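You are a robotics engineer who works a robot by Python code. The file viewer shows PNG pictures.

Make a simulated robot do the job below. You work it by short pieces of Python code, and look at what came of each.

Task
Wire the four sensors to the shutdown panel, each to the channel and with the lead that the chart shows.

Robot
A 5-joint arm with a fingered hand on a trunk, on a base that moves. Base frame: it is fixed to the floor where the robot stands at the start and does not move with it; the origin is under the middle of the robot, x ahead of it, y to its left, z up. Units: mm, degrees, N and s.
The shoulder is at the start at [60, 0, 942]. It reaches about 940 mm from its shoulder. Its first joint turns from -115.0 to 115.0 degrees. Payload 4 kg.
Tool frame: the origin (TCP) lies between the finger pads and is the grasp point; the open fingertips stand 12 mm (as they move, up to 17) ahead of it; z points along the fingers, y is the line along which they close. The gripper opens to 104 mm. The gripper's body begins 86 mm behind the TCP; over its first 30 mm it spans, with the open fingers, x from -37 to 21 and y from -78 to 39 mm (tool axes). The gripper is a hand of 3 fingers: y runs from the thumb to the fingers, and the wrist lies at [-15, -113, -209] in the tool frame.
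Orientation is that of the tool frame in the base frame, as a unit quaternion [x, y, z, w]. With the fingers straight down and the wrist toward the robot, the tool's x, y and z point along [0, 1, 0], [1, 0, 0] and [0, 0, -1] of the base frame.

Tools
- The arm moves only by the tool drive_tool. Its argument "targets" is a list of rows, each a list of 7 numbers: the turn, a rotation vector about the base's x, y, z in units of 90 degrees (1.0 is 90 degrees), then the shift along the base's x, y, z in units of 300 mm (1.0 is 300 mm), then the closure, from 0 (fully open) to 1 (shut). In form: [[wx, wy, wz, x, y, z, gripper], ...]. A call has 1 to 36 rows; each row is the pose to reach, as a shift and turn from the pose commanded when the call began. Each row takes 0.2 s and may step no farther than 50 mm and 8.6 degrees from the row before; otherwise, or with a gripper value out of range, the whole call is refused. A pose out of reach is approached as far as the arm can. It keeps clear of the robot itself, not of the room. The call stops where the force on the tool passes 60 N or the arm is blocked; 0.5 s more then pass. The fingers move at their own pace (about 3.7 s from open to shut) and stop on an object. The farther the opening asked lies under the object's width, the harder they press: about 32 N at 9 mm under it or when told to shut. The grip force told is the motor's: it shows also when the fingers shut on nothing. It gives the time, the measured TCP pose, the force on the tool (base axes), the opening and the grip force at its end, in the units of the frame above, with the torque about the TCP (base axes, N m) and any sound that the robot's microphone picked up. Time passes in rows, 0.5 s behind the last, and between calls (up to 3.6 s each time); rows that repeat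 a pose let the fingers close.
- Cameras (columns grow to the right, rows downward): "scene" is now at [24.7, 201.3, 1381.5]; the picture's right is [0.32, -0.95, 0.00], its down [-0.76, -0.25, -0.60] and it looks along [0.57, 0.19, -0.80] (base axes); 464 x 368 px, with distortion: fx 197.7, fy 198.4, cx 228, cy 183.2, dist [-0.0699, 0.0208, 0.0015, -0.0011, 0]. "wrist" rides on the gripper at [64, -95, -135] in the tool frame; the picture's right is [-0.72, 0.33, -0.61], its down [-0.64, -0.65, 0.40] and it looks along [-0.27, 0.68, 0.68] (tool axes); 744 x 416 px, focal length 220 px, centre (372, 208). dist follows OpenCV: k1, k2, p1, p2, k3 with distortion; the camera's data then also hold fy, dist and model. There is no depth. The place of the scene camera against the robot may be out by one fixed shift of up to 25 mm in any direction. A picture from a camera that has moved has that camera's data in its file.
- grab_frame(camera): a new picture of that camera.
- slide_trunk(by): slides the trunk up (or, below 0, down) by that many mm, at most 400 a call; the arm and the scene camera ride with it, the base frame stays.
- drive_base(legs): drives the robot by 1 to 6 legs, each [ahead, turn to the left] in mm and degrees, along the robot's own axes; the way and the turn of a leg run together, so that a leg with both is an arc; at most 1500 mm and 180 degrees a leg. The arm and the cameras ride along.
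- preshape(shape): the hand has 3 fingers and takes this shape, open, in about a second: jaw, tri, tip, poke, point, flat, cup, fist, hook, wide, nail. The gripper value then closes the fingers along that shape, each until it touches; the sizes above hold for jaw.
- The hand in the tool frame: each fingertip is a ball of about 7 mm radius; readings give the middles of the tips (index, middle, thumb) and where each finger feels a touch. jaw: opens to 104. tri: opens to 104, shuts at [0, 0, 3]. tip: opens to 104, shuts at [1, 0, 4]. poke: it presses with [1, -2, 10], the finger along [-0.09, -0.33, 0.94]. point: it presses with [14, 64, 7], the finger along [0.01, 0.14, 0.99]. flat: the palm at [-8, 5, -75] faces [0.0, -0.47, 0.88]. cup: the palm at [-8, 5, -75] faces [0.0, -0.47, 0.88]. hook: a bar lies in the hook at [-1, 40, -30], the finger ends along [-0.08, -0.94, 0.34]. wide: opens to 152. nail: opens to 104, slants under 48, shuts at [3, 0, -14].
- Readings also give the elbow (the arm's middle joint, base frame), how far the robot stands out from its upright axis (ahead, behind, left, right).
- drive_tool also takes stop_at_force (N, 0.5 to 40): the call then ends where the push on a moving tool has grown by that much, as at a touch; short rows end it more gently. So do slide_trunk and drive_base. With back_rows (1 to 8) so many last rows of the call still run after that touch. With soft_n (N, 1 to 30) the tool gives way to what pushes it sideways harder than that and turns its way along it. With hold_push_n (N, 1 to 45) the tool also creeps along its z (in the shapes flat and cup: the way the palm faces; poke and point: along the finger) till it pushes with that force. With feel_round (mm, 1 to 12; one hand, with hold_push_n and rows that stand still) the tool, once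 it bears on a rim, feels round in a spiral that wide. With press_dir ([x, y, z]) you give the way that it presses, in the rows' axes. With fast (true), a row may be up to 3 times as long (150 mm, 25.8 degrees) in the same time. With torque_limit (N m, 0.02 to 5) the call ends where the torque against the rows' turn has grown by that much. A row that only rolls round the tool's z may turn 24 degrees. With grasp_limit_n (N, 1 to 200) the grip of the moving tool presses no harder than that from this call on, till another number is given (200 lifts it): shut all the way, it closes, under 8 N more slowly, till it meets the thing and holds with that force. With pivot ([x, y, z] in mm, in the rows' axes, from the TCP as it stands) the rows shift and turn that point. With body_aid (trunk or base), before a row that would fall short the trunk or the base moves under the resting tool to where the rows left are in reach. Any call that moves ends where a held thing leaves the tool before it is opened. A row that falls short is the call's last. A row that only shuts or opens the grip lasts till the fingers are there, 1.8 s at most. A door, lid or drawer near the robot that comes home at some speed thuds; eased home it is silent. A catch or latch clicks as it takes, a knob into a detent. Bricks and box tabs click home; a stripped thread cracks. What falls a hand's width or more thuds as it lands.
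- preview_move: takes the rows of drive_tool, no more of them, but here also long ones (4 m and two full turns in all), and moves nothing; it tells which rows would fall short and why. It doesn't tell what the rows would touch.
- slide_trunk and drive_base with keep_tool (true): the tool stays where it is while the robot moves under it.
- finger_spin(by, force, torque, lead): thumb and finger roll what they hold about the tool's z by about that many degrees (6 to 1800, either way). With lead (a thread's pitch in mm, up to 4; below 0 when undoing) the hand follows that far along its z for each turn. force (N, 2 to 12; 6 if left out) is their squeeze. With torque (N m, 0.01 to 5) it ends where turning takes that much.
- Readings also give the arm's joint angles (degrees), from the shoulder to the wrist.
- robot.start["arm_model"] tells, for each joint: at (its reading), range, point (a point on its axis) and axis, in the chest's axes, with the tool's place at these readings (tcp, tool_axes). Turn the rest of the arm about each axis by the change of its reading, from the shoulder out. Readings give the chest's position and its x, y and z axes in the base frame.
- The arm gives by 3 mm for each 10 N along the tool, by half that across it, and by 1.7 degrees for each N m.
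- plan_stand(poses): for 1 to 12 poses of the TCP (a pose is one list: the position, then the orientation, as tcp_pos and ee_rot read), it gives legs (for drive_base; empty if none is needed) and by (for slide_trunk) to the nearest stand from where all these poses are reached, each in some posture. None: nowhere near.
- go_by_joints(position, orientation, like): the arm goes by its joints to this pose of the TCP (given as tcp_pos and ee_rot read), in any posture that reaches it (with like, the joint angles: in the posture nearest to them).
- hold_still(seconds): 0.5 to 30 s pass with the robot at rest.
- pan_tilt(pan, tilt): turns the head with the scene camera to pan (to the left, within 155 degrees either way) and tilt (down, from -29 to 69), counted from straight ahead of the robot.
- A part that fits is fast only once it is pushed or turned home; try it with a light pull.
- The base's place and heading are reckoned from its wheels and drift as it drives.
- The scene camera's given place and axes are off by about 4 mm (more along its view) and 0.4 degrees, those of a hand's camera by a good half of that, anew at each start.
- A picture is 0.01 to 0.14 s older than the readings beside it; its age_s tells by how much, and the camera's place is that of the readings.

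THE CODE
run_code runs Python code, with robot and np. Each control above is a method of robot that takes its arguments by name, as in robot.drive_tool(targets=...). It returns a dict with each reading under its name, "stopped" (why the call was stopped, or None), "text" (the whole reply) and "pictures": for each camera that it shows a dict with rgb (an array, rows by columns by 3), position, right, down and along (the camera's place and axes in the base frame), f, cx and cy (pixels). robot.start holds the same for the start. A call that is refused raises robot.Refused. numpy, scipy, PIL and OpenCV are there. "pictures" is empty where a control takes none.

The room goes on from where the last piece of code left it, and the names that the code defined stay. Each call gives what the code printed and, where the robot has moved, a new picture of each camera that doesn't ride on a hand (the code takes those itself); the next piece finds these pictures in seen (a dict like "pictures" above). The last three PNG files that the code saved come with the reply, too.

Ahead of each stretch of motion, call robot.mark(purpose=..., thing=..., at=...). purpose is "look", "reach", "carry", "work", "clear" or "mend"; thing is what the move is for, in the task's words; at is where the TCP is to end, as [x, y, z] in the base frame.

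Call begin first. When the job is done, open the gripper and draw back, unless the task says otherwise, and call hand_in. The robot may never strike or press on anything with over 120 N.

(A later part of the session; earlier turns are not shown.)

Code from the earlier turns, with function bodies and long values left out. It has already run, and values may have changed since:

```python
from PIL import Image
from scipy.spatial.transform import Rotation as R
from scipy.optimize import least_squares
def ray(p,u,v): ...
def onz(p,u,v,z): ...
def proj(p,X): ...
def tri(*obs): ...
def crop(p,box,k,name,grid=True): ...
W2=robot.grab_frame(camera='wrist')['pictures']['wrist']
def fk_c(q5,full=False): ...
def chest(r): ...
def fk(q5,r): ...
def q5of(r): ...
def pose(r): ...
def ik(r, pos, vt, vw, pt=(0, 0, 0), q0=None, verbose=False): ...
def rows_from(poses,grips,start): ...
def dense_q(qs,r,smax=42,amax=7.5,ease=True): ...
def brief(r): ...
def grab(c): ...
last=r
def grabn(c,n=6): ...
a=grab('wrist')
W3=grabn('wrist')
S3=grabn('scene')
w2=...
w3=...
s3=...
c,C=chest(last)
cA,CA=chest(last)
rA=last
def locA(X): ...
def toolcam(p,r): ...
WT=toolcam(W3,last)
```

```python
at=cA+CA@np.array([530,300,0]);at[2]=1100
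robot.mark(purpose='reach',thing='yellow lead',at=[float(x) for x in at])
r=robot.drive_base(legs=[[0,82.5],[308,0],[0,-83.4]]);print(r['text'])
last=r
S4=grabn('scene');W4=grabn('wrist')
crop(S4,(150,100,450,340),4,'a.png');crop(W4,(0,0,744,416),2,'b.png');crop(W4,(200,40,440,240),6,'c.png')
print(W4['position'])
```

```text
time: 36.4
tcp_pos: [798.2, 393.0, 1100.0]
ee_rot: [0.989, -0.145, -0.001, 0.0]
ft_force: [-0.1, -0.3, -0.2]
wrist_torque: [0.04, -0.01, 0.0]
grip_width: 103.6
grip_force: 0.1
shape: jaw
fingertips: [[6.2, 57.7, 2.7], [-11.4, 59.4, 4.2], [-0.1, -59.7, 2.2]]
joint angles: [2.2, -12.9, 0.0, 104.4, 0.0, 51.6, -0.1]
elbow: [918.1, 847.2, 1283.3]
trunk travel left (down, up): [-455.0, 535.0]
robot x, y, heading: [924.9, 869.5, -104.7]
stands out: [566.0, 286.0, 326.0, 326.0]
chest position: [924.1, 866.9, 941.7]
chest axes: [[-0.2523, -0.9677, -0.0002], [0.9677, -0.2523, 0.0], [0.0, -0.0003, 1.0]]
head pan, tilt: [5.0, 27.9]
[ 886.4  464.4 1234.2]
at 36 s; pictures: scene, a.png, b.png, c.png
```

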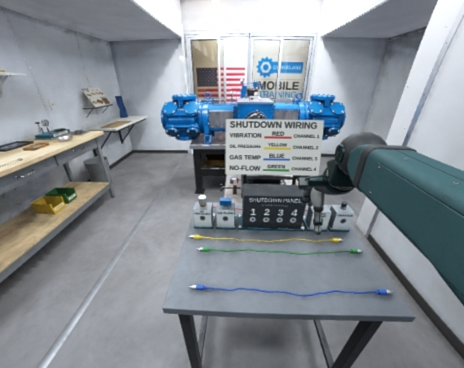

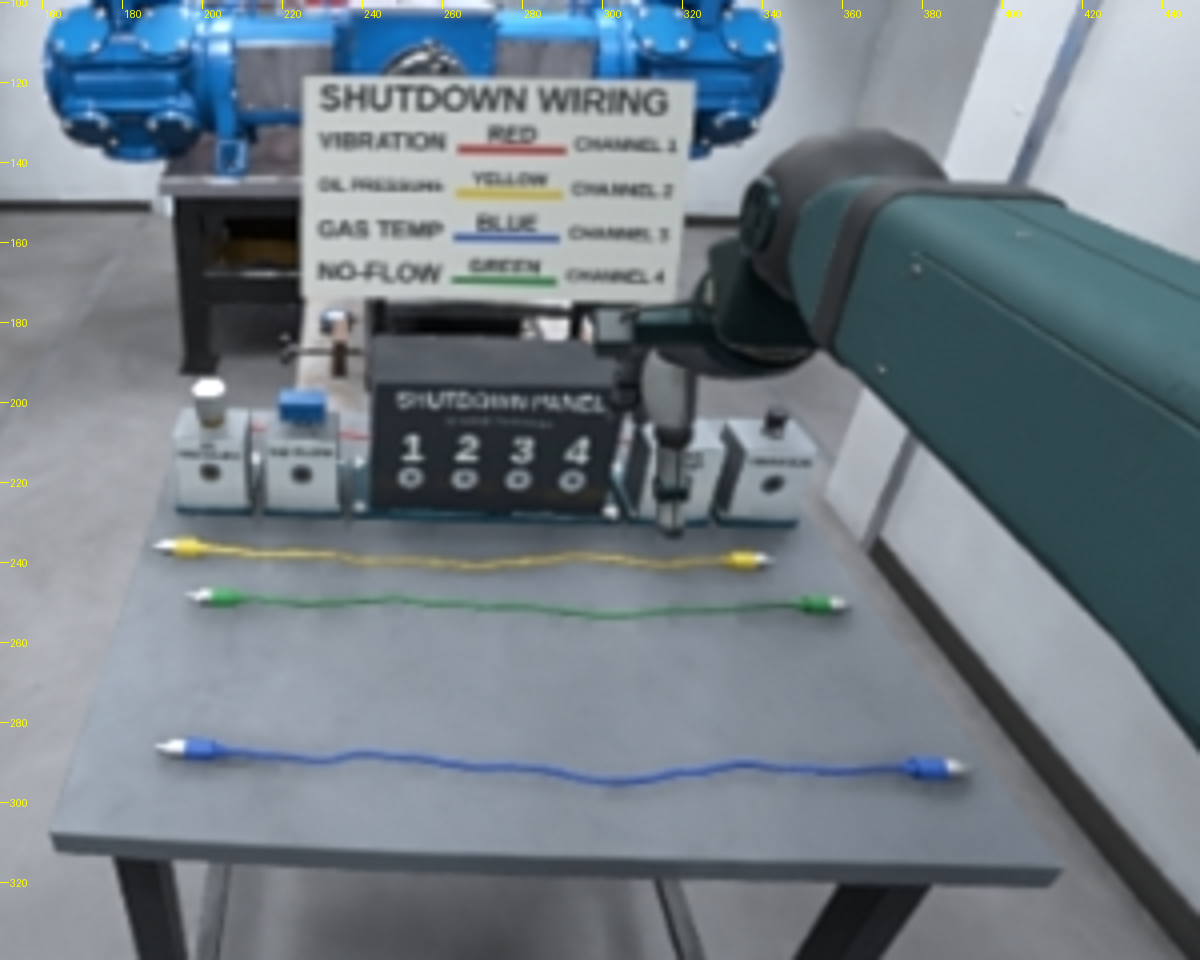

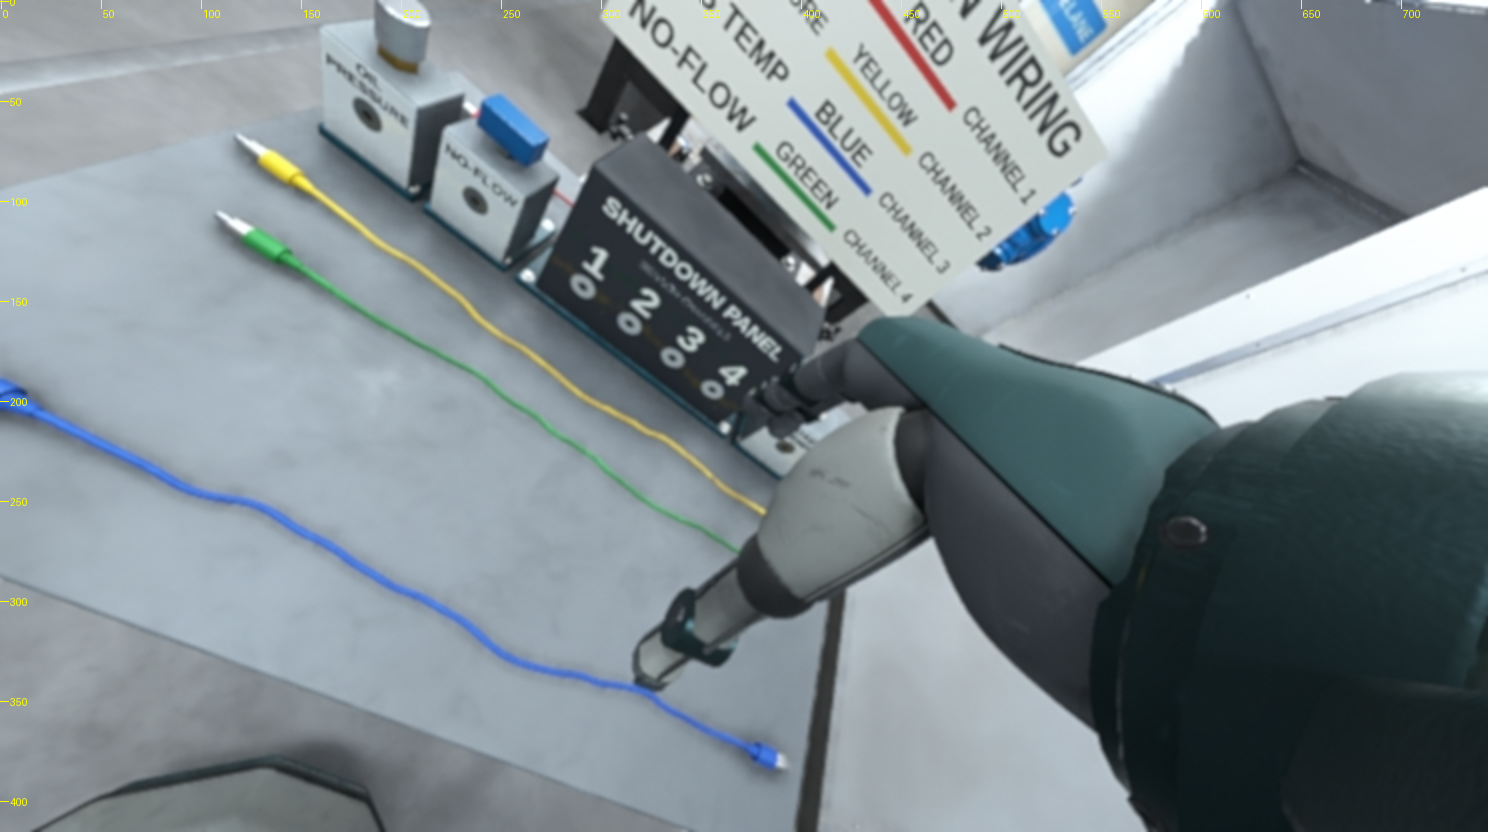

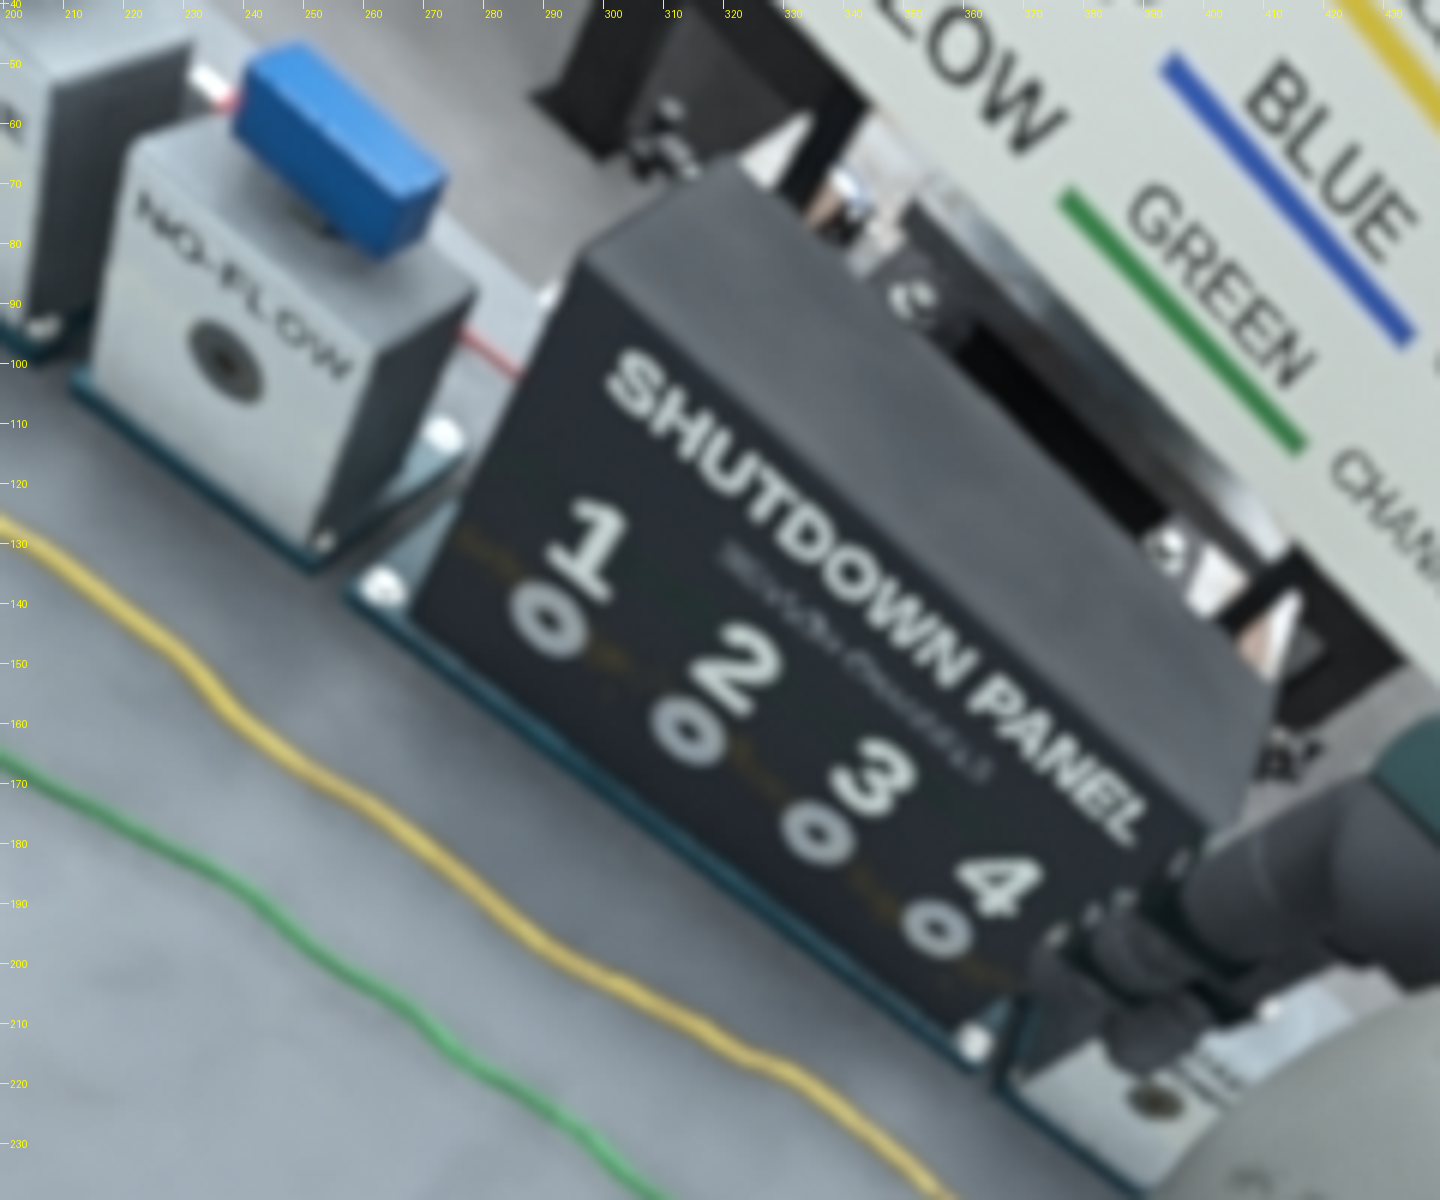

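```python
from scipy.ndimage import gaussian_filter
from PIL import ImageDraw
VIEWS={}  # name -> dict(p,cam,stand,obs,r)
def addview(n,p,cam,stand,r,obs): VIEWS[n]=dict(p=p,cam=cam,stand=stand,r=r,obs=dict(obs))
SOCK=['OP','NF','1','2','3','4','GT','VIB']
PAR=dict(wr=np.zeros(3),wt=np.zeros(3),sr=np.zeros(3),st=np.zeros(3),pitch=np.array([58.5]),zs=np.array([869.]),zt=np.array([812.]),
 OP=np.array([0,305,0.]),NF=np.array([0,209,0.]),GT=np.array([0,-209,0.]),VIB=np.array([0,-305,0.]))
o=cA+CA@np.array([801,320,0]);PAR['S_A']=np.array([o[0],o[1],-102.]);PAR['S_B']=np.array([o[0],o[1],-103.])
PRI=dict(wr=(0,.25),wt=(0,2.),sr=(0,.4),st=(0,15.))
def Rz(a): return R.from_euler('z',a,degrees=True).as_matrix()
def T2W(X,stand,P=None):
    P=P or PAR;s_=P['S_'+stand];return np.array(X,float)@Rz(s_[2]).T+[s_[0],s_[1],0]
def W2T(X,stand,P=None):
    P=P or PAR;s_=P['S_'+stand];return (np.array(X,float)-[s_[0],s_[1],0])@Rz(s_[2])
def calcam(p,cam,P=None):
    P=P or PAR;Mc=np.stack([p['right'],p['down'],p['along']],1);k=cam[0]
    q=dict(p);q['position']=p['position']+Mc@P[k+'t'];M2=Mc@R.from_rotvec(np.radians(P[k+'r'])).as_matrix()
    q['right'],q['down'],q['along']=M2.T;return q
def camT(p,cam,stand,P=None):
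    P=P or PAR;q=calcam(p,cam,P);q['position']=W2T(q['position'],stand,P);Z=Rz(P['S_'+stand][2])
    for k in('right','down','along'):q[k]=q[k]@Z
    return q
def vT(n,P=None): v=VIEWS[n];return camT(v['p'],v['cam'],v['stand'],P)
def point(k,P=None):
    P=P or PAR
    if k in '1234': return np.array([0,(2.5-int(k))*P['pitch'][0],P['zs'][0]])
    if k in SOCK: return P[k]+[0,0,P['zs'][0]]
    if k.startswith('t_'): return np.r_[P[k],P['zt'][0]]
    if k.startswith('p_'): return np.r_[P[k],P['zt'][0]+8]
    return P[k]
EXTRA=[]
def BA(show=True):
    for n,v in VIEWS.items():
        for k,ob in v['obs'].items():
            if k not in PAR and k not in SOCK:
                X=onz(vT(n),ob[0],ob[1],PAR['zt'][0] if k[1]=='_' else 950);PAR[k]=X[:2] if k[1]=='_' else X
    keys=list(PAR);sz=np.cumsum([0]+[len(PAR[k]) for k in keys])
    un=lambda x:{k:x[sz[i]:sz[i+1]] for i,k in enumerate(keys)}
    def f(x):
        P=un(x);e=[(P[k]-m)/sd for k,(m,sd) in PRI.items()]
        for k in('OP','NF','GT','VIB'): e.append(P[k][[0,2]]/[.7,.7])
        for n,v in VIEWS.items():
            if not v['obs']: continue
            q=vT(n,P);ks=list(v['obs']);ob=np.array([v['obs'][k] for k in ks])
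            e.append(((proj(q,[point(k,P) for k in ks])-ob[:,:2])/ob[:,2:3]).ravel())
        for g in EXTRA:e.append(np.ravel(g(P)))
        return np.concatenate(e)
    o=least_squares(f,np.concatenate([PAR[k] for k in keys]),loss='soft_l1',f_scale=2,x_scale='jac')
    PAR.update(un(o.x));sd=un(np.sqrt(np.diag(np.linalg.pinv(o.jac.T@o.jac))))
    if show:
        for k in keys: print(k,PAR[k],'+-',sd[k])
    for n,v in VIEWS.items():
        if v['obs'] and (show or n in list(VIEWS)[-3:]):print(n,{k:np.round(proj(vT(n),point(k))[0]-ob[:2],1).tolist() for k,ob in v['obs'].items()})
    return sd
def ringfit(q,X0,Ro=12.,ri=4.,free=False,mask=None):
    # q: camera in table frame; fits a ring in the plane X=X0[0]
    th=np.linspace(0,2*np.pi,24);pp=proj(q,X0+np.stack([0*th,np.cos(th),np.sin(th)],1)*(Ro+7))
    u0,v0=np.maximum(np.floor(pp.min(0)).astype(int)-2,0);u1,v1=np.minimum(np.ceil(pp.max(0)).astype(int)+3,q['rgb'].shape[1::-1])
    g=q['rgb'][v0:v1,u0:u1].astype(float).mean(2);ss=3
    U,V=np.meshgrid(u0+(np.arange((u1-u0)*ss)-1)/ss,v0+(np.arange((v1-v0)*ss)-1)/ss)
    D=((U-q['cx'])/q['f'])[...,None]*q['right']+((V-q['cy'])/q['f'])[...,None]*q['down']+q['along']
    Pp=q['position']+D*((X0[0]-q['position'][0])/D[...,:1]);Y=Pp[...,1]-X0[1];Z=Pp[...,2]-X0[2]
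    dn=lambda a:a[1::ss,1::ss]
    m=dn(np.hypot(Y,Z))<Ro+5.5
    if mask is not None:m&=mask[v0:v1,u0:u1]
    def f(x):
        rr=np.hypot(Y-x[0],Z-x[1]);a,b=(x[2],x[3]) if free else (Ro,ri)
        B=[dn(gaussian_filter(1/(1+np.exp(np.clip((rr-t)/.3,-30,30))),.9*ss))[m] for t in(a,b)]
        A=np.stack(B+[np.ones(m.sum())],1);return A@np.linalg.lstsq(A,g[m],rcond=None)[0]-g[m]
    o=least_squares(f,[0,0,Ro,ri] if free else [0,0],diff_step=None,loss='soft_l1',f_scale=6)
    uv=proj(q,X0+[0,o.x[0],o.x[1]])[0]
    return uv,o.x,np.sqrt(np.mean(o.fun**2))
def onx(q,u,v,x=0):
    o,d=ray(q,u,v);return o+d*(x-o[0])/d[0]
rB=last
sg=lambda d,s_:{k:(*v,s_) for k,v in d.items()}
addview('W2',W2,'wrist','A',None,sg({**{k:w2[k] for k in['1','2','3','4','GT']},'p_yr':(413,403),'p_bl':(367.5,232),'t_fl':(354,206),'ptr':w2['ptr'],'ptrb':w2['ptrb'],'rod':w2['rod']},.7))
addview('W3',W3,'wrist','A',rA,sg({**{k:w3[k] for k in['1','2','3','4','GT','VIB','ptr','ptrb','rod','chbr','knob']},'p_yr':w3['yb'],'p_gr':w3['gb'],'p_br':w3['bb'],'t_fr':w3['corner']},.7))
addview('S3',S3,'scene','A',rA,sg({**{k:s3[k] for k in['1','2','3','4','GT','VIB','ptr','ptrb','ptl','knob']},'NF':(170.6,207.8),'OP':(150.6,206.3),'p_yr':s3['yb'],'p_gr':s3['gb'],'p_br':s3['bb'],'p_yl':(142.5,222.5),'p_gl':(146.5,233.5),'p_bl':(127,264.5),'t_fr':(315,303.5),'t_fl':(90,279),'chtr':(264,117),'chtl':(173,116),'chbl':(174.5,167)},.7))
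addview('W4',W4,'wrist','B',rB,sg({'1':(291,142.7),'2':(314,161.3),'3':(336,178.3),'4':(355.7,194.3),'GT':(392,223),'NF':(237.3,99.8),'OP':(183.5,57),'ptl':(296.5,82),'p_yl':(139,83),'p_gl':(132,123),'p_br':(384,378),'chtr':(555,78),'chbl':(300,9)},.7))
addview('S4',S4,'scene','B',rB,sg({'1':(252.2,218.8),'2':(265.7,219),'3':(279,219.3),'4':(292.4,219.6),'VIB':(342.6,220.3),'NF':(225,218),'OP':(202,217.4),'p_yr':(336,239.3),'p_gr':(355,250.5),'p_br':(382.5,291.3),'p_yl':(196,236),'p_gl':(205,248.8),'p_bl':(199.5,286.5),'t_fl':(162,307.5),'t_fr':(415.5,316.5),'chtr':(323.5,119.7),'chtl':(225.5,118.3),'chbl':(225,174),'knob':(343.5,202.5)},.7))
BA(False)
for n in('W2','W3','W4'):
    q=vT(n)
    for k in SOCK:
        if k in VIEWS[n]['obs']:
            ob=VIEWS[n]['obs'][k];uv,x,e=ringfit(q,onx(q,*ob[:2]),free=True);print(n,k,uv-ob[:2],x,round(e,1))
            if np.abs(uv-ob[:2]).max()<1.2: VIEWS[n]['obs'][k]=(*uv,.25)
sd=BA()
```

```text
S3 {'1': [-0.1, -0.3], '2': [-0.1, -0.2], '3': [-0.1, 0.1], '4': [0.0, 0.1], 'GT': [0.0, 0.1], 'VIB': [0.0, 0.3], 'ptr': [-0.6, -0.1], 'ptrb': [-0.2, 0.4], 'ptl': [-0.0, 0.0], 'knob': [0.1, -0.1], 'NF': [-0.1, -0.2], 'OP': [0.0, -0.0], 'p_yr': [0.1, 0.1], 'p_gr': [0.2, 0.2], 'p_br': [-0.1, -0.1], 'p_yl': [0.2, 0.2], 'p_gl': [-0.3, 0.2], 'p_bl': [-0.1, -0.3], 't_fr': [-0.2, -0.4], 't_fl': [-0.1, 0.1], 'chtr': [0.2, 0.2], 'chtl': [0.0, -0.0], 'chbl': [0.3, 0.0]}
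W4 {'1': [0.2, 0.0], '2': [0.4, -0.1], '3': [-0.1, 0.0], '4': [0.1, -0.2], 'GT': [0.1, -0.0], 'NF': [0.1, 0.1], 'OP': [-0.0, 0.0], 'ptl': [0.0, -0.0], 'p_yl': [0.0, -0.0], 'p_gl': [0.0, -0.1], 'p_br': [-0.8, 0.2], 'chtr': [-0.1, -0.4], 'chbl': [-0.2, 0.1]}
S4 {'1': [-0.1, -0.1], '2': [-0.1, 0.0], '3': [0.1, 0.0], '4': [0.1, -0.0], 'VIB': [0.1, 0.2], 'NF': [-0.2, 0.0], 'OP': [-0.1, -0.0], 'p_yr': [-0.6, 0.1], 'p_gr': [-0.6, 0.1], 'p_br': [-0.1, 0.2], 'p_yl': [-0.1, 0.1], 'p_gl': [0.4, -0.0], 'p_bl': [-0.0, 0.1], 't_fl': [0.4, 0.2], 't_fr': [0.7, -0.5], 'chtr': [0.8, 0.3], 'chtl': [-0.0, 0.0], 'chbl': [0.1, -0.4], 'knob': [-0.0, -0.2]}
W2 1 [-0.11  0.4 ] [-1.42 -0.8  13.42 -6.28] 13.8
W2 2 [-0.02  0.15] [-0.5  -0.24 14.9   3.03] 2.8
W2 3 [0.24 0.02] [-0.07  1.06 14.22  3.98] 3.5
W2 4 [0.22 0.25] [-0.73  0.86 13.99  4.05] 3.3
W2 GT [ 0.2  -0.09] [ 0.36  0.83 12.07  4.04] 5.9
W3 1 [0.11 0.34] [-0.17 -0.45 13.6   4.78] 5.0
W3 2 [-0.02  0.02] [ 0.08 -0.07 13.65  4.69] 4.9
W3 3 [0.2  0.34] [-0.49 -0.32 13.67  4.73] 4.2
W3 4 [ 0.05 -0.01] [-0.04  0.12 13.85  4.51] 4.5
W3 GT [0.18 0.38] [-0.75 -0.47 12.08  3.15] 4.3
W3 VIB [ 0.12 -0.02] [-0.15  0.32 12.05  2.06] 1.8
W4 OP [-0.18  0.09] [ 0.32 -0.49 12.36  3.78] 4.8
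W4 NF [-0.04  0.22] [-0.02 -0.58 12.38  3.84] 2.7
W4 1 [0.   0.11] [-0.09 -0.31 13.8   4.64] 3.9
W4 2 [0.33 0.06] [-0.59  0.44 13.96  4.41] 3.6
W4 3 [-0.2   0.15] [ 0.07 -0.83 14.09  4.44] 3.4
W4 4 [0.01 0.07] [-0.16 -0.22 13.99  4.52] 3.5
W4 GT [-0.05  0.06] [-0.09 -0.33 11.76  2.51] 13.3
wr [-0.2   0.09  0.03] +- [0.15 0.16 0.15]
wt [-1.12 -0.21 -1.23] +- [1.76 1.73 1.87]
sr [-0.21 -0.22  0.24] +- [0.27 0.24 0.15]
st [5.35 9.64 9.12] +- [3.5  4.44 2.77]
pitch [58.15] +- [0.43]
zs [877.17] +- [3.41]
zt [819.74] +- [4.01]
OP [  0.01 305.87   0.01] +- [0.61 2.26 0.61]
NF [ -0.01 205.61   0.  ] +- [0.59 1.58 0.59]
GT [   0.16 -205.71    0.06] +- [0.57 1.45 0.53]
VIB [   0.03 -306.12    0.02] +- [0.63 2.28 0.61]
S_A [ 790.73  135.33 -102.53] +- [2.79 4.4  0.24]
S_B [ 783.66  130.98 -102.31] +- [2.34 3.7  0.23]
p_yr [ -64.04 -259.43] +- [2.38 2.16]
p_bl [-293.9   269.46] +- [2.88 2.74]
t_fl [-363.32  369.93] +- [3.23 3.42]
ptr [  -1.76 -128.95  997.51] +- [6.87 1.97 5.09]
ptrb [ 107.88 -127.25  993.57] +- [9.18 2.08 5.48]
rod [  27.23 -204.74  998.86] +- [10.6   1.68  6.89]
chbr [ 282555.6    18626.42 -109114.9 ] +- [ 412.86 1092.34 1029.66]
knob [  36.07 -306.39  947.2 ] +- [6.94 2.96 5.6 ]
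p_gr [-123.62 -310.1 ] +- [2.28 2.6 ]
p_br [-293.82 -315.46] +- [2.45 2.56]
t_fr [-361.55 -373.45] +- [2.91 2.95]
ptl [ 12.57 131.06 988.1 ] +- [22.77  6.71 15.62]
p_yl [-63.9 324.9] +- [2.15 2.84]
p_gl [-132.23  273.79] +- [1.96 2.44]
chtr [ 181.96 -210.12 1262.84] +- [7.4  3.36 2.73]
chtl [ 185.4   209.28 1263.1 ] +- [14.09  4.11  4.21]
chbl [ 129.02  210.37 1029.06] +- [10.8   4.2   5.45]
W2 {'1': [-0.2, -0.2], '2': [-0.0, 0.1], '3': [0.0, 0.1], '4': [-0.0, 0.0], 'GT': [-0.1, -0.2], 'p_yr': [0.1, 1.3], 'p_bl': [0.0, 0.2], 't_fl': [0.7, -0.4], 'ptr': [1.0, 0.3], 'ptrb': [0.4, 0.2], 'rod': [-0.0, -0.0]}
W3 {'1': [-0.0, -0.0], '2': [-0.0, 0.0], '3': [0.0, 0.0], '4': [-0.0, -0.0], 'GT': [0.0, 0.0], 'VIB': [0.0, -0.0], 'ptr': [-0.4, 0.4], 'ptrb': [-0.1, 0.0], 'rod': [0.0, -0.0], 'chbr': [-0.0, -0.0], 'knob': [-0.2, 0.1], 'p_yr': [-0.5, -0.3], 'p_gr': [0.1, 0.2], 'p_br': [0.6, -0.0], 't_fr': [-0.3, 0.0]}
S3 {'1': [-0.0, -0.3], '2': [-0.1, -0.2], '3': [-0.1, 0.1], '4': [0.0, 0.1], 'GT': [0.0, 0.1], 'VIB': [0.1, 0.3], 'ptr': [-0.7, -0.1], 'ptrb': [-0.3, 0.4], 'ptl': [0.0, -0.0], 'knob': [0.1, -0.2], 'NF': [-0.0, -0.2], 'OP': [0.1, -0.1], 'p_yr': [0.0, 0.1], 'p_gr': [0.2, 0.2], 'p_br': [-0.1, -0.2], 'p_yl': [0.3, 0.1], 'p_gl': [-0.3, 0.1], 'p_bl': [-0.0, -0.3], 't_fr': [-0.2, -0.4], 't_fl': [-0.1, 0.0], 'chtr': [0.2, 0.2], 'chtl': [0.0, -0.0], 'chbl': [0.3, -0.0]}
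W4 {'1': [0.1, 0.0], '2': [0.0, -0.0], '3': [0.0, -0.0], '4': [-0.0, -0.1], 'GT': [0.1, 0.0], 'NF': [0.0, 0.0], 'OP': [-0.0, 0.0], 'ptl': [-0.0, 0.0], 'p_yl': [0.0, -0.0], 'p_gl': [0.0, -0.1], 'p_br': [-0.8, 0.3], 'chtr': [-0.1, -0.4], 'chbl': [-0.2, 0.1]}
S4 {'1': [-0.1, -0.1], '2': [-0.1, 0.0], '3': [0.1, 0.0], '4': [0.1, 0.0], 'VIB': [0.2, 0.2], 'NF': [-0.2, 0.1], 'OP': [-0.1, 0.0], 'p_yr': [-0.7, 0.2], 'p_gr': [-0.6, 0.1], 'p_br': [-0.1, 0.1], 'p_yl': [-0.2, 0.1], 'p_gl': [0.4, -0.0], 'p_bl': [-0.1, 0.2], 't_fl': [0.3, 0.3], 't_fr': [0.7, -0.5], 'chtr': [0.8, 0.3], 'chtl': [-0.0, 0.0], 'chbl': [0.1, -0.5], 'knob': [-0.0, -0.2]}
at 36 s; pictures: none, as the robot has not moved
```

```python
del VIEWS['W3']['obs']['chbr'];del PAR['chbr']
STAND='B';GRIP=0.
def dirW(v): return Rz(PAR['S_'+STAND][2])@np.array(v,float)
def dirT(v): return Rz(PAR['S_'+STAND][2]).T@np.array(v,float)
def ikT(pos,vt,vw,pt=(0,0,0),q0=None,r=None): return ik(r or last,T2W(pos,STAND),vt,dirW(vw),pt,q0)
def fkT(q,r=None):
    p,M=fk(q,r or last);return W2T(p,STAND),Rz(PAR['S_'+STAND][2]).T@M
def poseT(r=None):
    p,M=pose(r or last);return W2T(p,STAND),Rz(PAR['S_'+STAND][2]).T@M
def qnow():
    p,M=pose(last)
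    def f(q):
        a,B=fk(q,last);return np.r_[a-p,300*R.from_matrix(B@M.T).as_rotvec()]
    return least_squares(f,q5of(last)).x
def show(r=None):
    r=r or last;p,M=poseT(r)
    skip=('text','pictures','elbow','trunk travel left (down, up)','stands out','chest position','chest axes','head pan, tilt','robot x, y, heading','tcp_pos','ee_rot','ft_force','shape',"joints allow a turn about the tool's z of")
    print('tcpT',p,'F_T',dirT(r['ft_force']),{k:r[k] for k in r if k not in skip})
def go(qs,purpose=None,thing=None,grip=None,dry=False,smax=42,amax=7.5,**kw):
    global last,GRIP
    q=dense_q([qnow()]+list(qs),last,smax,amax);ps=[fk(x,last) for x in q]
    g=GRIP if grip is None else grip
    gs=list(g(len(q))) if callable(g) else [g]*len(q)
    rows=rows_from(ps,gs,pose(last))
    if dry:
        for x in q: print(x,fkT(x)[0])
        print(robot.preview_move(targets=rows[:36])['text']);return
    if purpose: robot.mark(purpose=purpose,thing=thing,at=[round(float(x),1) for x in ps[-1][0]])
    last=robot.drive_tool(targets=rows,**kw);GRIP=gs[-1]
    p,M=pose(last);print(len(rows),'rows; err',dirT(p-ps[-1][0]),np.degrees(R.from_matrix(M@ps[-1][1].T).as_rotvec()));show()
    return last
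g=point('p_yr');qg=ikT(g+[0,0,3],[0,1,0],[1,0,0],pt=[-1,0,4]);print(qg,fkT(qg))
qp=ikT(g+[-15,15,90],[0,1,0],[1,0,0],pt=[-1,0,4]);print(qp)
go([qp],dry=True)
```

```text
[ 18.16  35.23  87.09  17.7  -25.97] (array([ -64.04, -257.35,  834.3 ]), array([[ 0.  ,  1.  , -0.  ],
       [ 0.96, -0.  , -0.28],
       [-0.28, -0.  , -0.96]]))
[ 17.44  26.65  85.89  27.71 -25.03]
[  3.32 -10.12 103.02  49.88  -1.94] [-242.68  -52.1  1092.59]
[  5.36  -4.81 100.55  46.67  -5.28] [-211.68  -74.46 1075.86]
[ 7.35  0.38 98.13 43.55 -8.53] [-183.28  -98.33 1056.77]
[  9.3    5.45  95.77  40.49 -11.72] [-157.61 -123.46 1035.55]
[ 11.21  10.42  93.45  37.49 -14.84] [-134.77 -149.57 1012.37]
[ 13.08  15.29  91.18  34.56 -17.89] [-114.84 -176.41  987.41]
[ 14.92  20.07  88.95  31.67 -20.9 ] [ -97.84 -203.75  960.87]
[ 16.73  24.78  86.76  28.83 -23.86] [ -83.82 -231.33  932.88]
[ 17.44  26.65  85.89  27.71 -25.03] [ -79.04 -242.39  921.32]
every row is in reach
fingertips at the last pose, as now bent (base frame): [[557.0, 203.0, 916.0], [540.0, 206.0, 920.0], [576.0, 318.0, 919.0]]
at 36 s; pictures: scene
```

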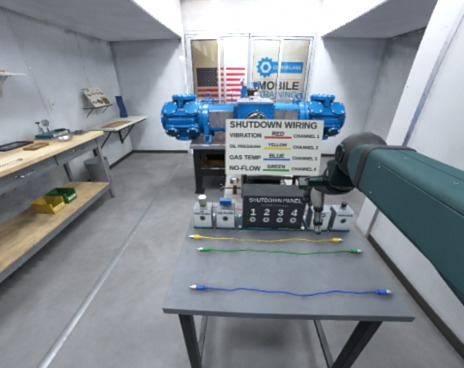

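```python
go([qp],'reach','yellow lead, right plug',grip=0.6)
W5=grabn('wrist');S5=grabn('scene');r5=last
def overlay(p,cam,pts,box,k,name,stand=None):
    q=camT(p,cam,stand or STAND);im=crop(p,box,k,name);d=ImageDraw.Draw(im)
    for uv in proj(q,pts):
        x,y=(uv[0]-box[0]+.5)*k,(uv[1]-box[1]+.5)*k;d.ellipse([x-3,y-3,x+3,y+3],outline='magenta')
    im.save(name)
overlay(W5,'wrist',[point(k) for k in SOCK+['p_yr','p_gr']],(0,0,744,416),2,'a.png')
overlay(W5,'wrist',[point(k) for k in SOCK+['p_yr','p_gr']],(270,170,450,380),6,'b.png')
crop(S5,(290,150,390,260),10,'c.png')
```

```text
9 rows; err [-1.73 -0.67  1.48] [ 0.01 -0.2  -0.1 ]
tcpT [ -80.77 -243.06  922.8 ] F_T [-0.4 -0.5  0.3] {'stopped': None, 'time': 38.7, 'wrist_torque': [-0.03, -0.01, 0.0], 'grip_width': 41.7, 'grip_force': 0.1, 'fingertips': [[5.7, 27.2, 4.0], [-11.2, 28.4, 4.4], [-0.2, -29.0, 2.4]], 'joint angles': [17.4, 26.4, 0.0, 86.1, 0.0, 27.8, -24.8]}
at 39 s; pictures: scene, a.png, b.png, c.png
```

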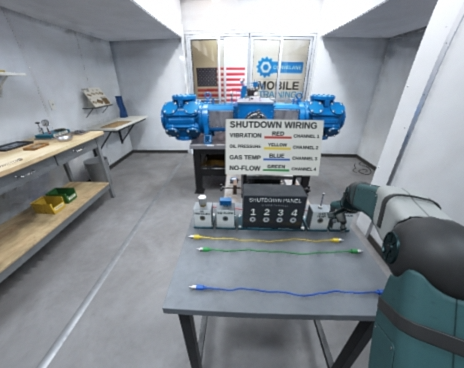

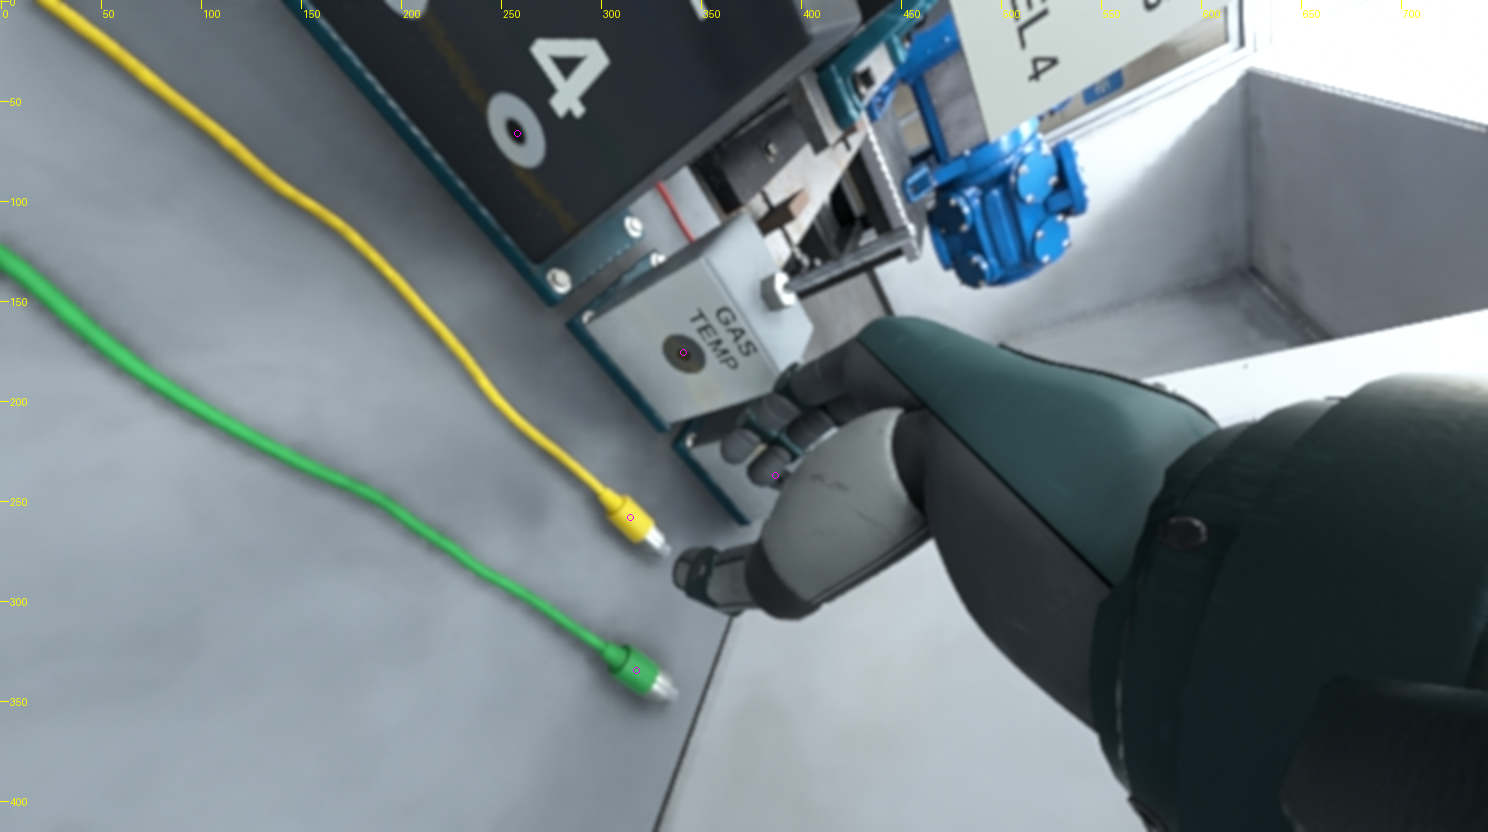

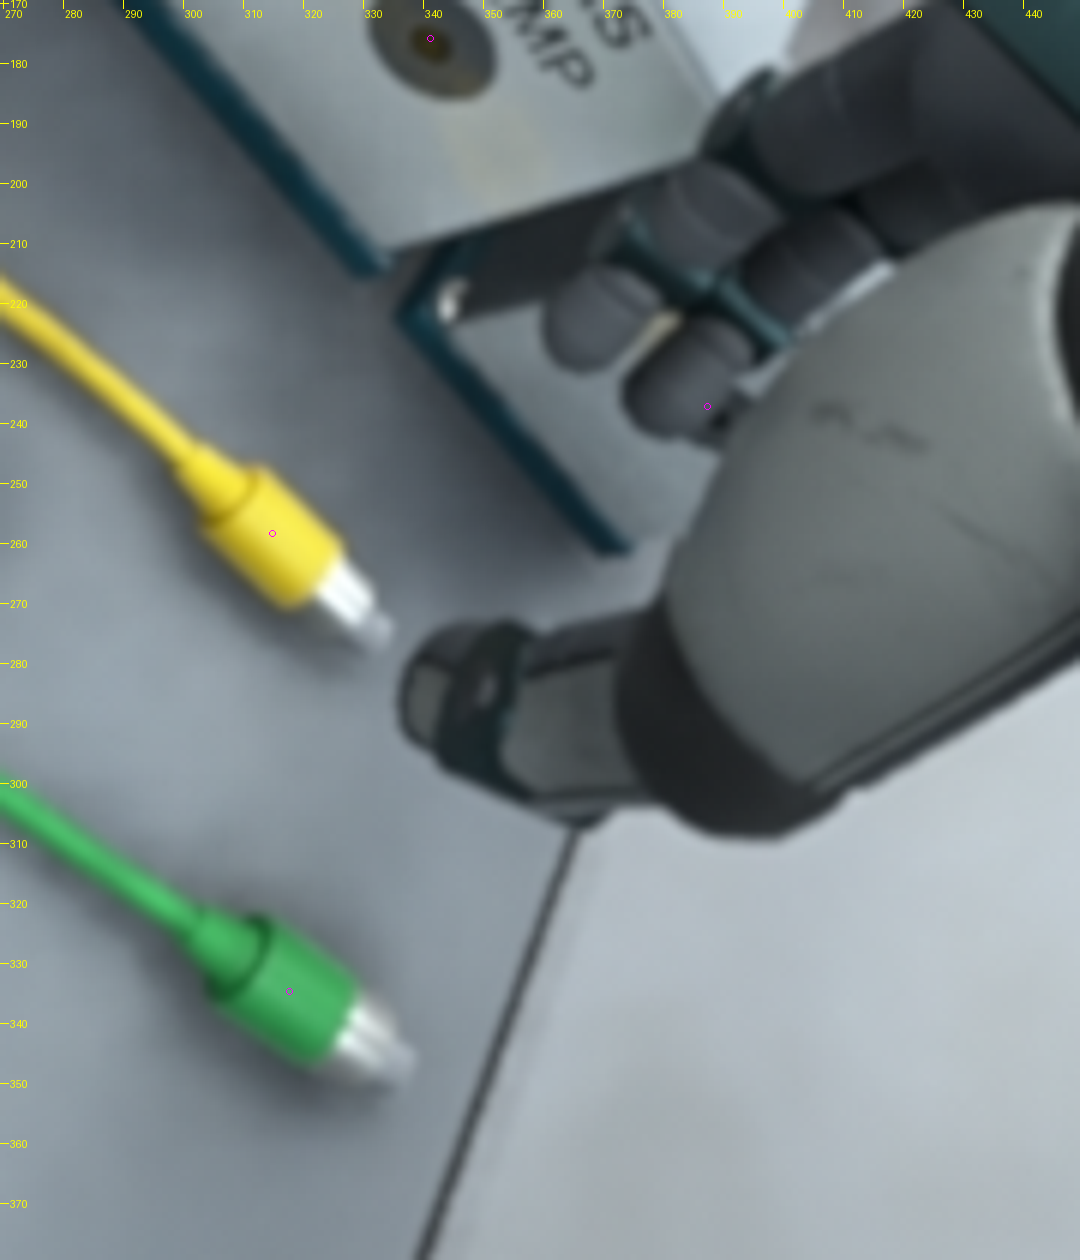

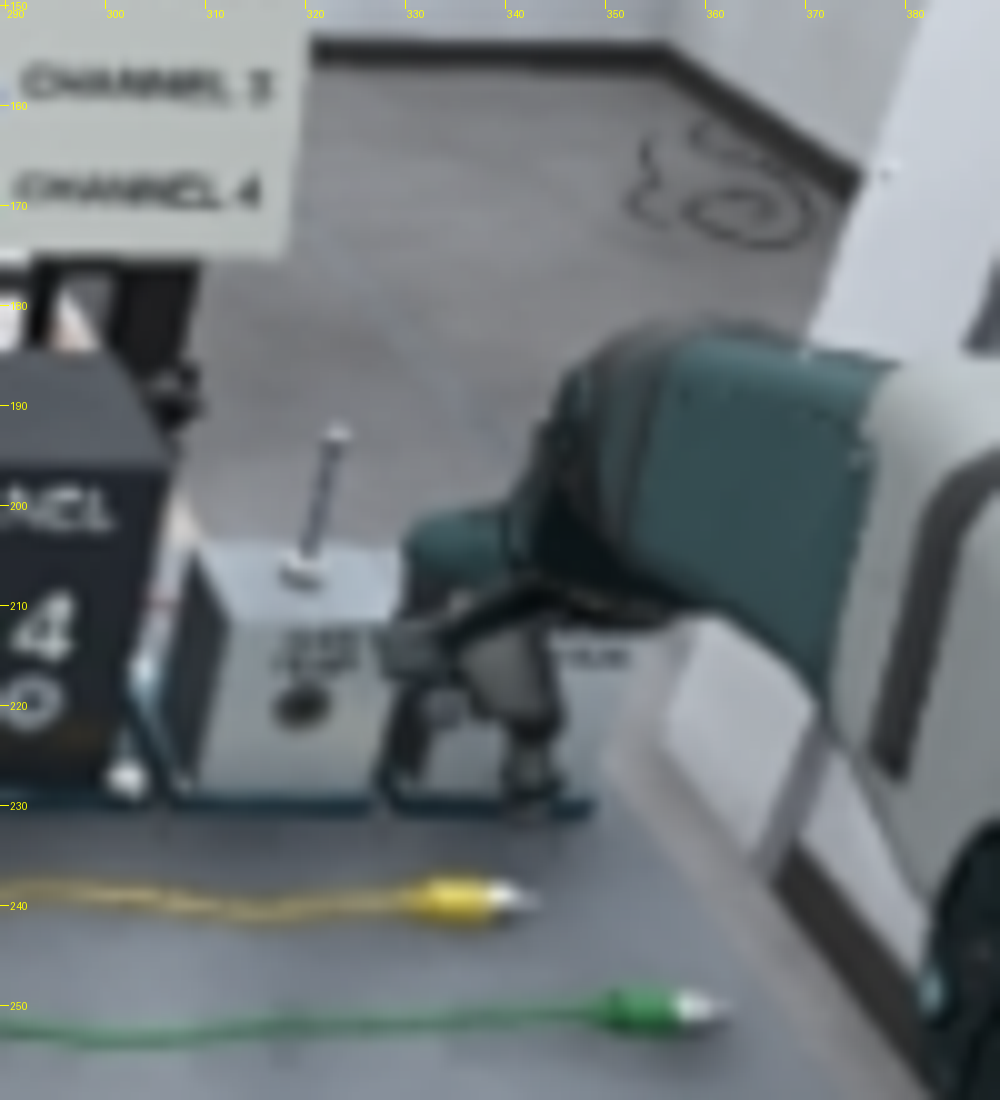

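```python
def addrings(n,p,r,ks,extra={},sig=.3):
    addview(n,p,'wrist',STAND,r,extra);q=vT(n)
    for k in ks:
        uv,x,e=ringfit(q,point(k),Ro=14 if k in '1234' else 12,ri=4.5,free=True);print(n,k,uv,x,round(e,1))
        VIEWS[n]['obs'][k]=(*uv,sig)
addrings('W5',W5,r5,['4','GT'],sig=.4)
# plug model: (s0,r0,s1,r1)
PM=dict(Rb=9.,Lb=12.,bl=14.,r1=6.,r2=4.)
def parts(PM=PM): return [(-PM['Lb']-PM['bl'],PM['r2'],-PM['Lb'],PM['r1']),(-PM['Lb'],PM['Rb'],PM['Lb'],PM['Rb'])]
METAL=[(12,8,24,8),(24,4,36,4)]
def circ(cn,ax,s_,r_,n=32):
    ax=ax/np.linalg.norm(ax);e1=np.cross(ax,[0,0,1.]);e1/=np.linalg.norm(e1);e2=np.cross(ax,e1);th=np.linspace(0,2*np.pi,n,endpoint=False)
    return cn+ax*s_+r_*(np.outer(np.cos(th),e1)+np.outer(np.sin(th),e2))
from scipy.spatial import ConvexHull
def hull(q,cn,ax,pt):
    pp=proj(q,np.r_[circ(cn,ax,pt[0],pt[1]),circ(cn,ax,pt[2],pt[3])]);return pp,ConvexHull(pp)
def chroma(rgb,col):
    r_,g_,b_=[rgb[...,i].astype(float) for i in range(3)]
    return {'y':(r_+g_)/2-b_,'g':g_-(r_+b_)/2,'b':b_-r_,'r':r_-(g_+b_)/2}[col]
def silres(q,col,cn0,ax0,occ=None,pad=4):
    pp=np.concatenate([hull(q,cn0,ax0,pt)[0] for pt in parts()])
    u0,v0=np.maximum(np.floor(pp.min(0)).astype(int)-pad,0);u1,v1=np.minimum(np.ceil(pp.max(0)).astype(int)+pad+1,q['rgb'].shape[1::-1])
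    ch=chroma(q['rgb'][v0:v1,u0:u1],col);lo=np.percentile(ch,25);hi=np.percentile(ch,97);hi=lo+.85*(hi-lo)
    a=np.clip((ch-lo)/(hi-lo),0,1);U,V=np.meshgrid(np.arange(u0,u1),np.arange(v0,v1));m=np.ones(a.shape,bool)
    if occ is not None:m&=~occ[v0:v1,u0:u1]
    G=np.stack([U[m],V[m],np.ones(m.sum())],1);a=a[m]
    def f(cn,ax,PM=PM):
        ps=parts(PM)+[(-PM['Lb']-PM['bl']-12,2.5,-PM['Lb'],2.5)]
        d=np.min([(G@hull(q,cn,ax,pt)[1].equations.T).max(1) for pt in ps],0)
        return np.minimum(1/(1+np.exp(np.clip(d/.55,-30,30)))/.85,1)-a
    return f
def axv(yaw,pit=0): y_,p_=np.radians([yaw,pit]);return np.array([np.cos(y_)*np.cos(p_),np.sin(y_)*np.cos(p_),np.sin(p_)])
def drawplug(q,plugs,name,k=12,pad=14,pts=[]):
    pp=np.concatenate([hull(q,cn,ax,pt)[0] for cn,ax in plugs for pt in parts()+METAL]+([proj(q,pts)] if len(pts) else []))
    box=tuple(int(x) for x in np.r_[pp.min(0)-pad,pp.max(0)+pad]);k=min(k,max(2,760//(box[2]-box[0])));im=crop(q,box,k,name);im0=im.copy();d=ImageDraw.Draw(im)
    T=lambda a:[tuple(x) for x in (a-np.array(box[:2])+.5)*k]
    for cn,ax in plugs:
        for pt in parts()+METAL:
            pp,h=hull(q,cn,ax,pt);d.polygon(T(pp[h.vertices]),outline='magenta')
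    if len(pts):
        for x,y in T(proj(q,pts)): d.ellipse([x-3,y-3,x+3,y+3],outline='cyan')
    o=Image.new('RGB',(im.width*2,im.height));o.paste(im0,(0,0));o.paste(im,(im.width,0));o.save(name)
q=vT('W5')
for k,col,nm in(('p_yr','y','a.png'),('p_gr','g','b.png')):
    c0=point(k);f=silres(q,col,c0,axv(-90))
    o=least_squares(lambda x:f(np.r_[x[:2],c0[2]],axv(x[2]),dict(zip(PM,x[3:]))),np.r_[c0[:2],-90,list(PM.values())])
    print(k,o.x,np.sqrt(np.mean(o.fun**2)));cn=np.r_[o.x[:2],c0[2]]
    VIEWS['W5']['obs'][k]=(*proj(q,cn)[0],.4)
    drawplug(q,[(cn,axv(o.x[2]))],nm)
q=vT('W4')
for k,col in(('p_yl','y'),('p_gl','g')):
    c0=point(k);f=silres(q,col,c0,axv(90))
    o=least_squares(lambda x:f(np.r_[x[:2],c0[2]],axv(x[2]),dict(zip(PM,x[3:]))),np.r_[c0[:2],90,list(PM.values())])
    print(k,o.x,np.sqrt(np.mean(o.fun**2)));cn=np.r_[o.x[:2],c0[2]]
drawplug(q,[(cn,axv(o.x[2]))],'c.png')
```

```text
W5 4 [257.73  65.58] [ 0.47 -0.17 13.52  4.69] 4.2
W5 GT [341.46 176.75] [-0.93 -0.55 12.81  3.68] 4.6
p_yr [ -64.29 -259.73  -89.38    7.6    10.35   28.41    5.61    0.  ] 0.053324893290458385
p_gr [-123.51 -309.66  -88.98    7.43    9.36   16.37    6.13    2.59] 0.05513244258285895
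p_yl [-63.55 322.97  89.68   7.62  10.15  13.92   6.16   3.18] 0.05105559211464508
p_gl [-130.31  274.23   89.92    7.39    9.52   24.12    5.64    0.69] 0.04501029520358469
at 39 s; pictures: a.png, b.png, c.png
```

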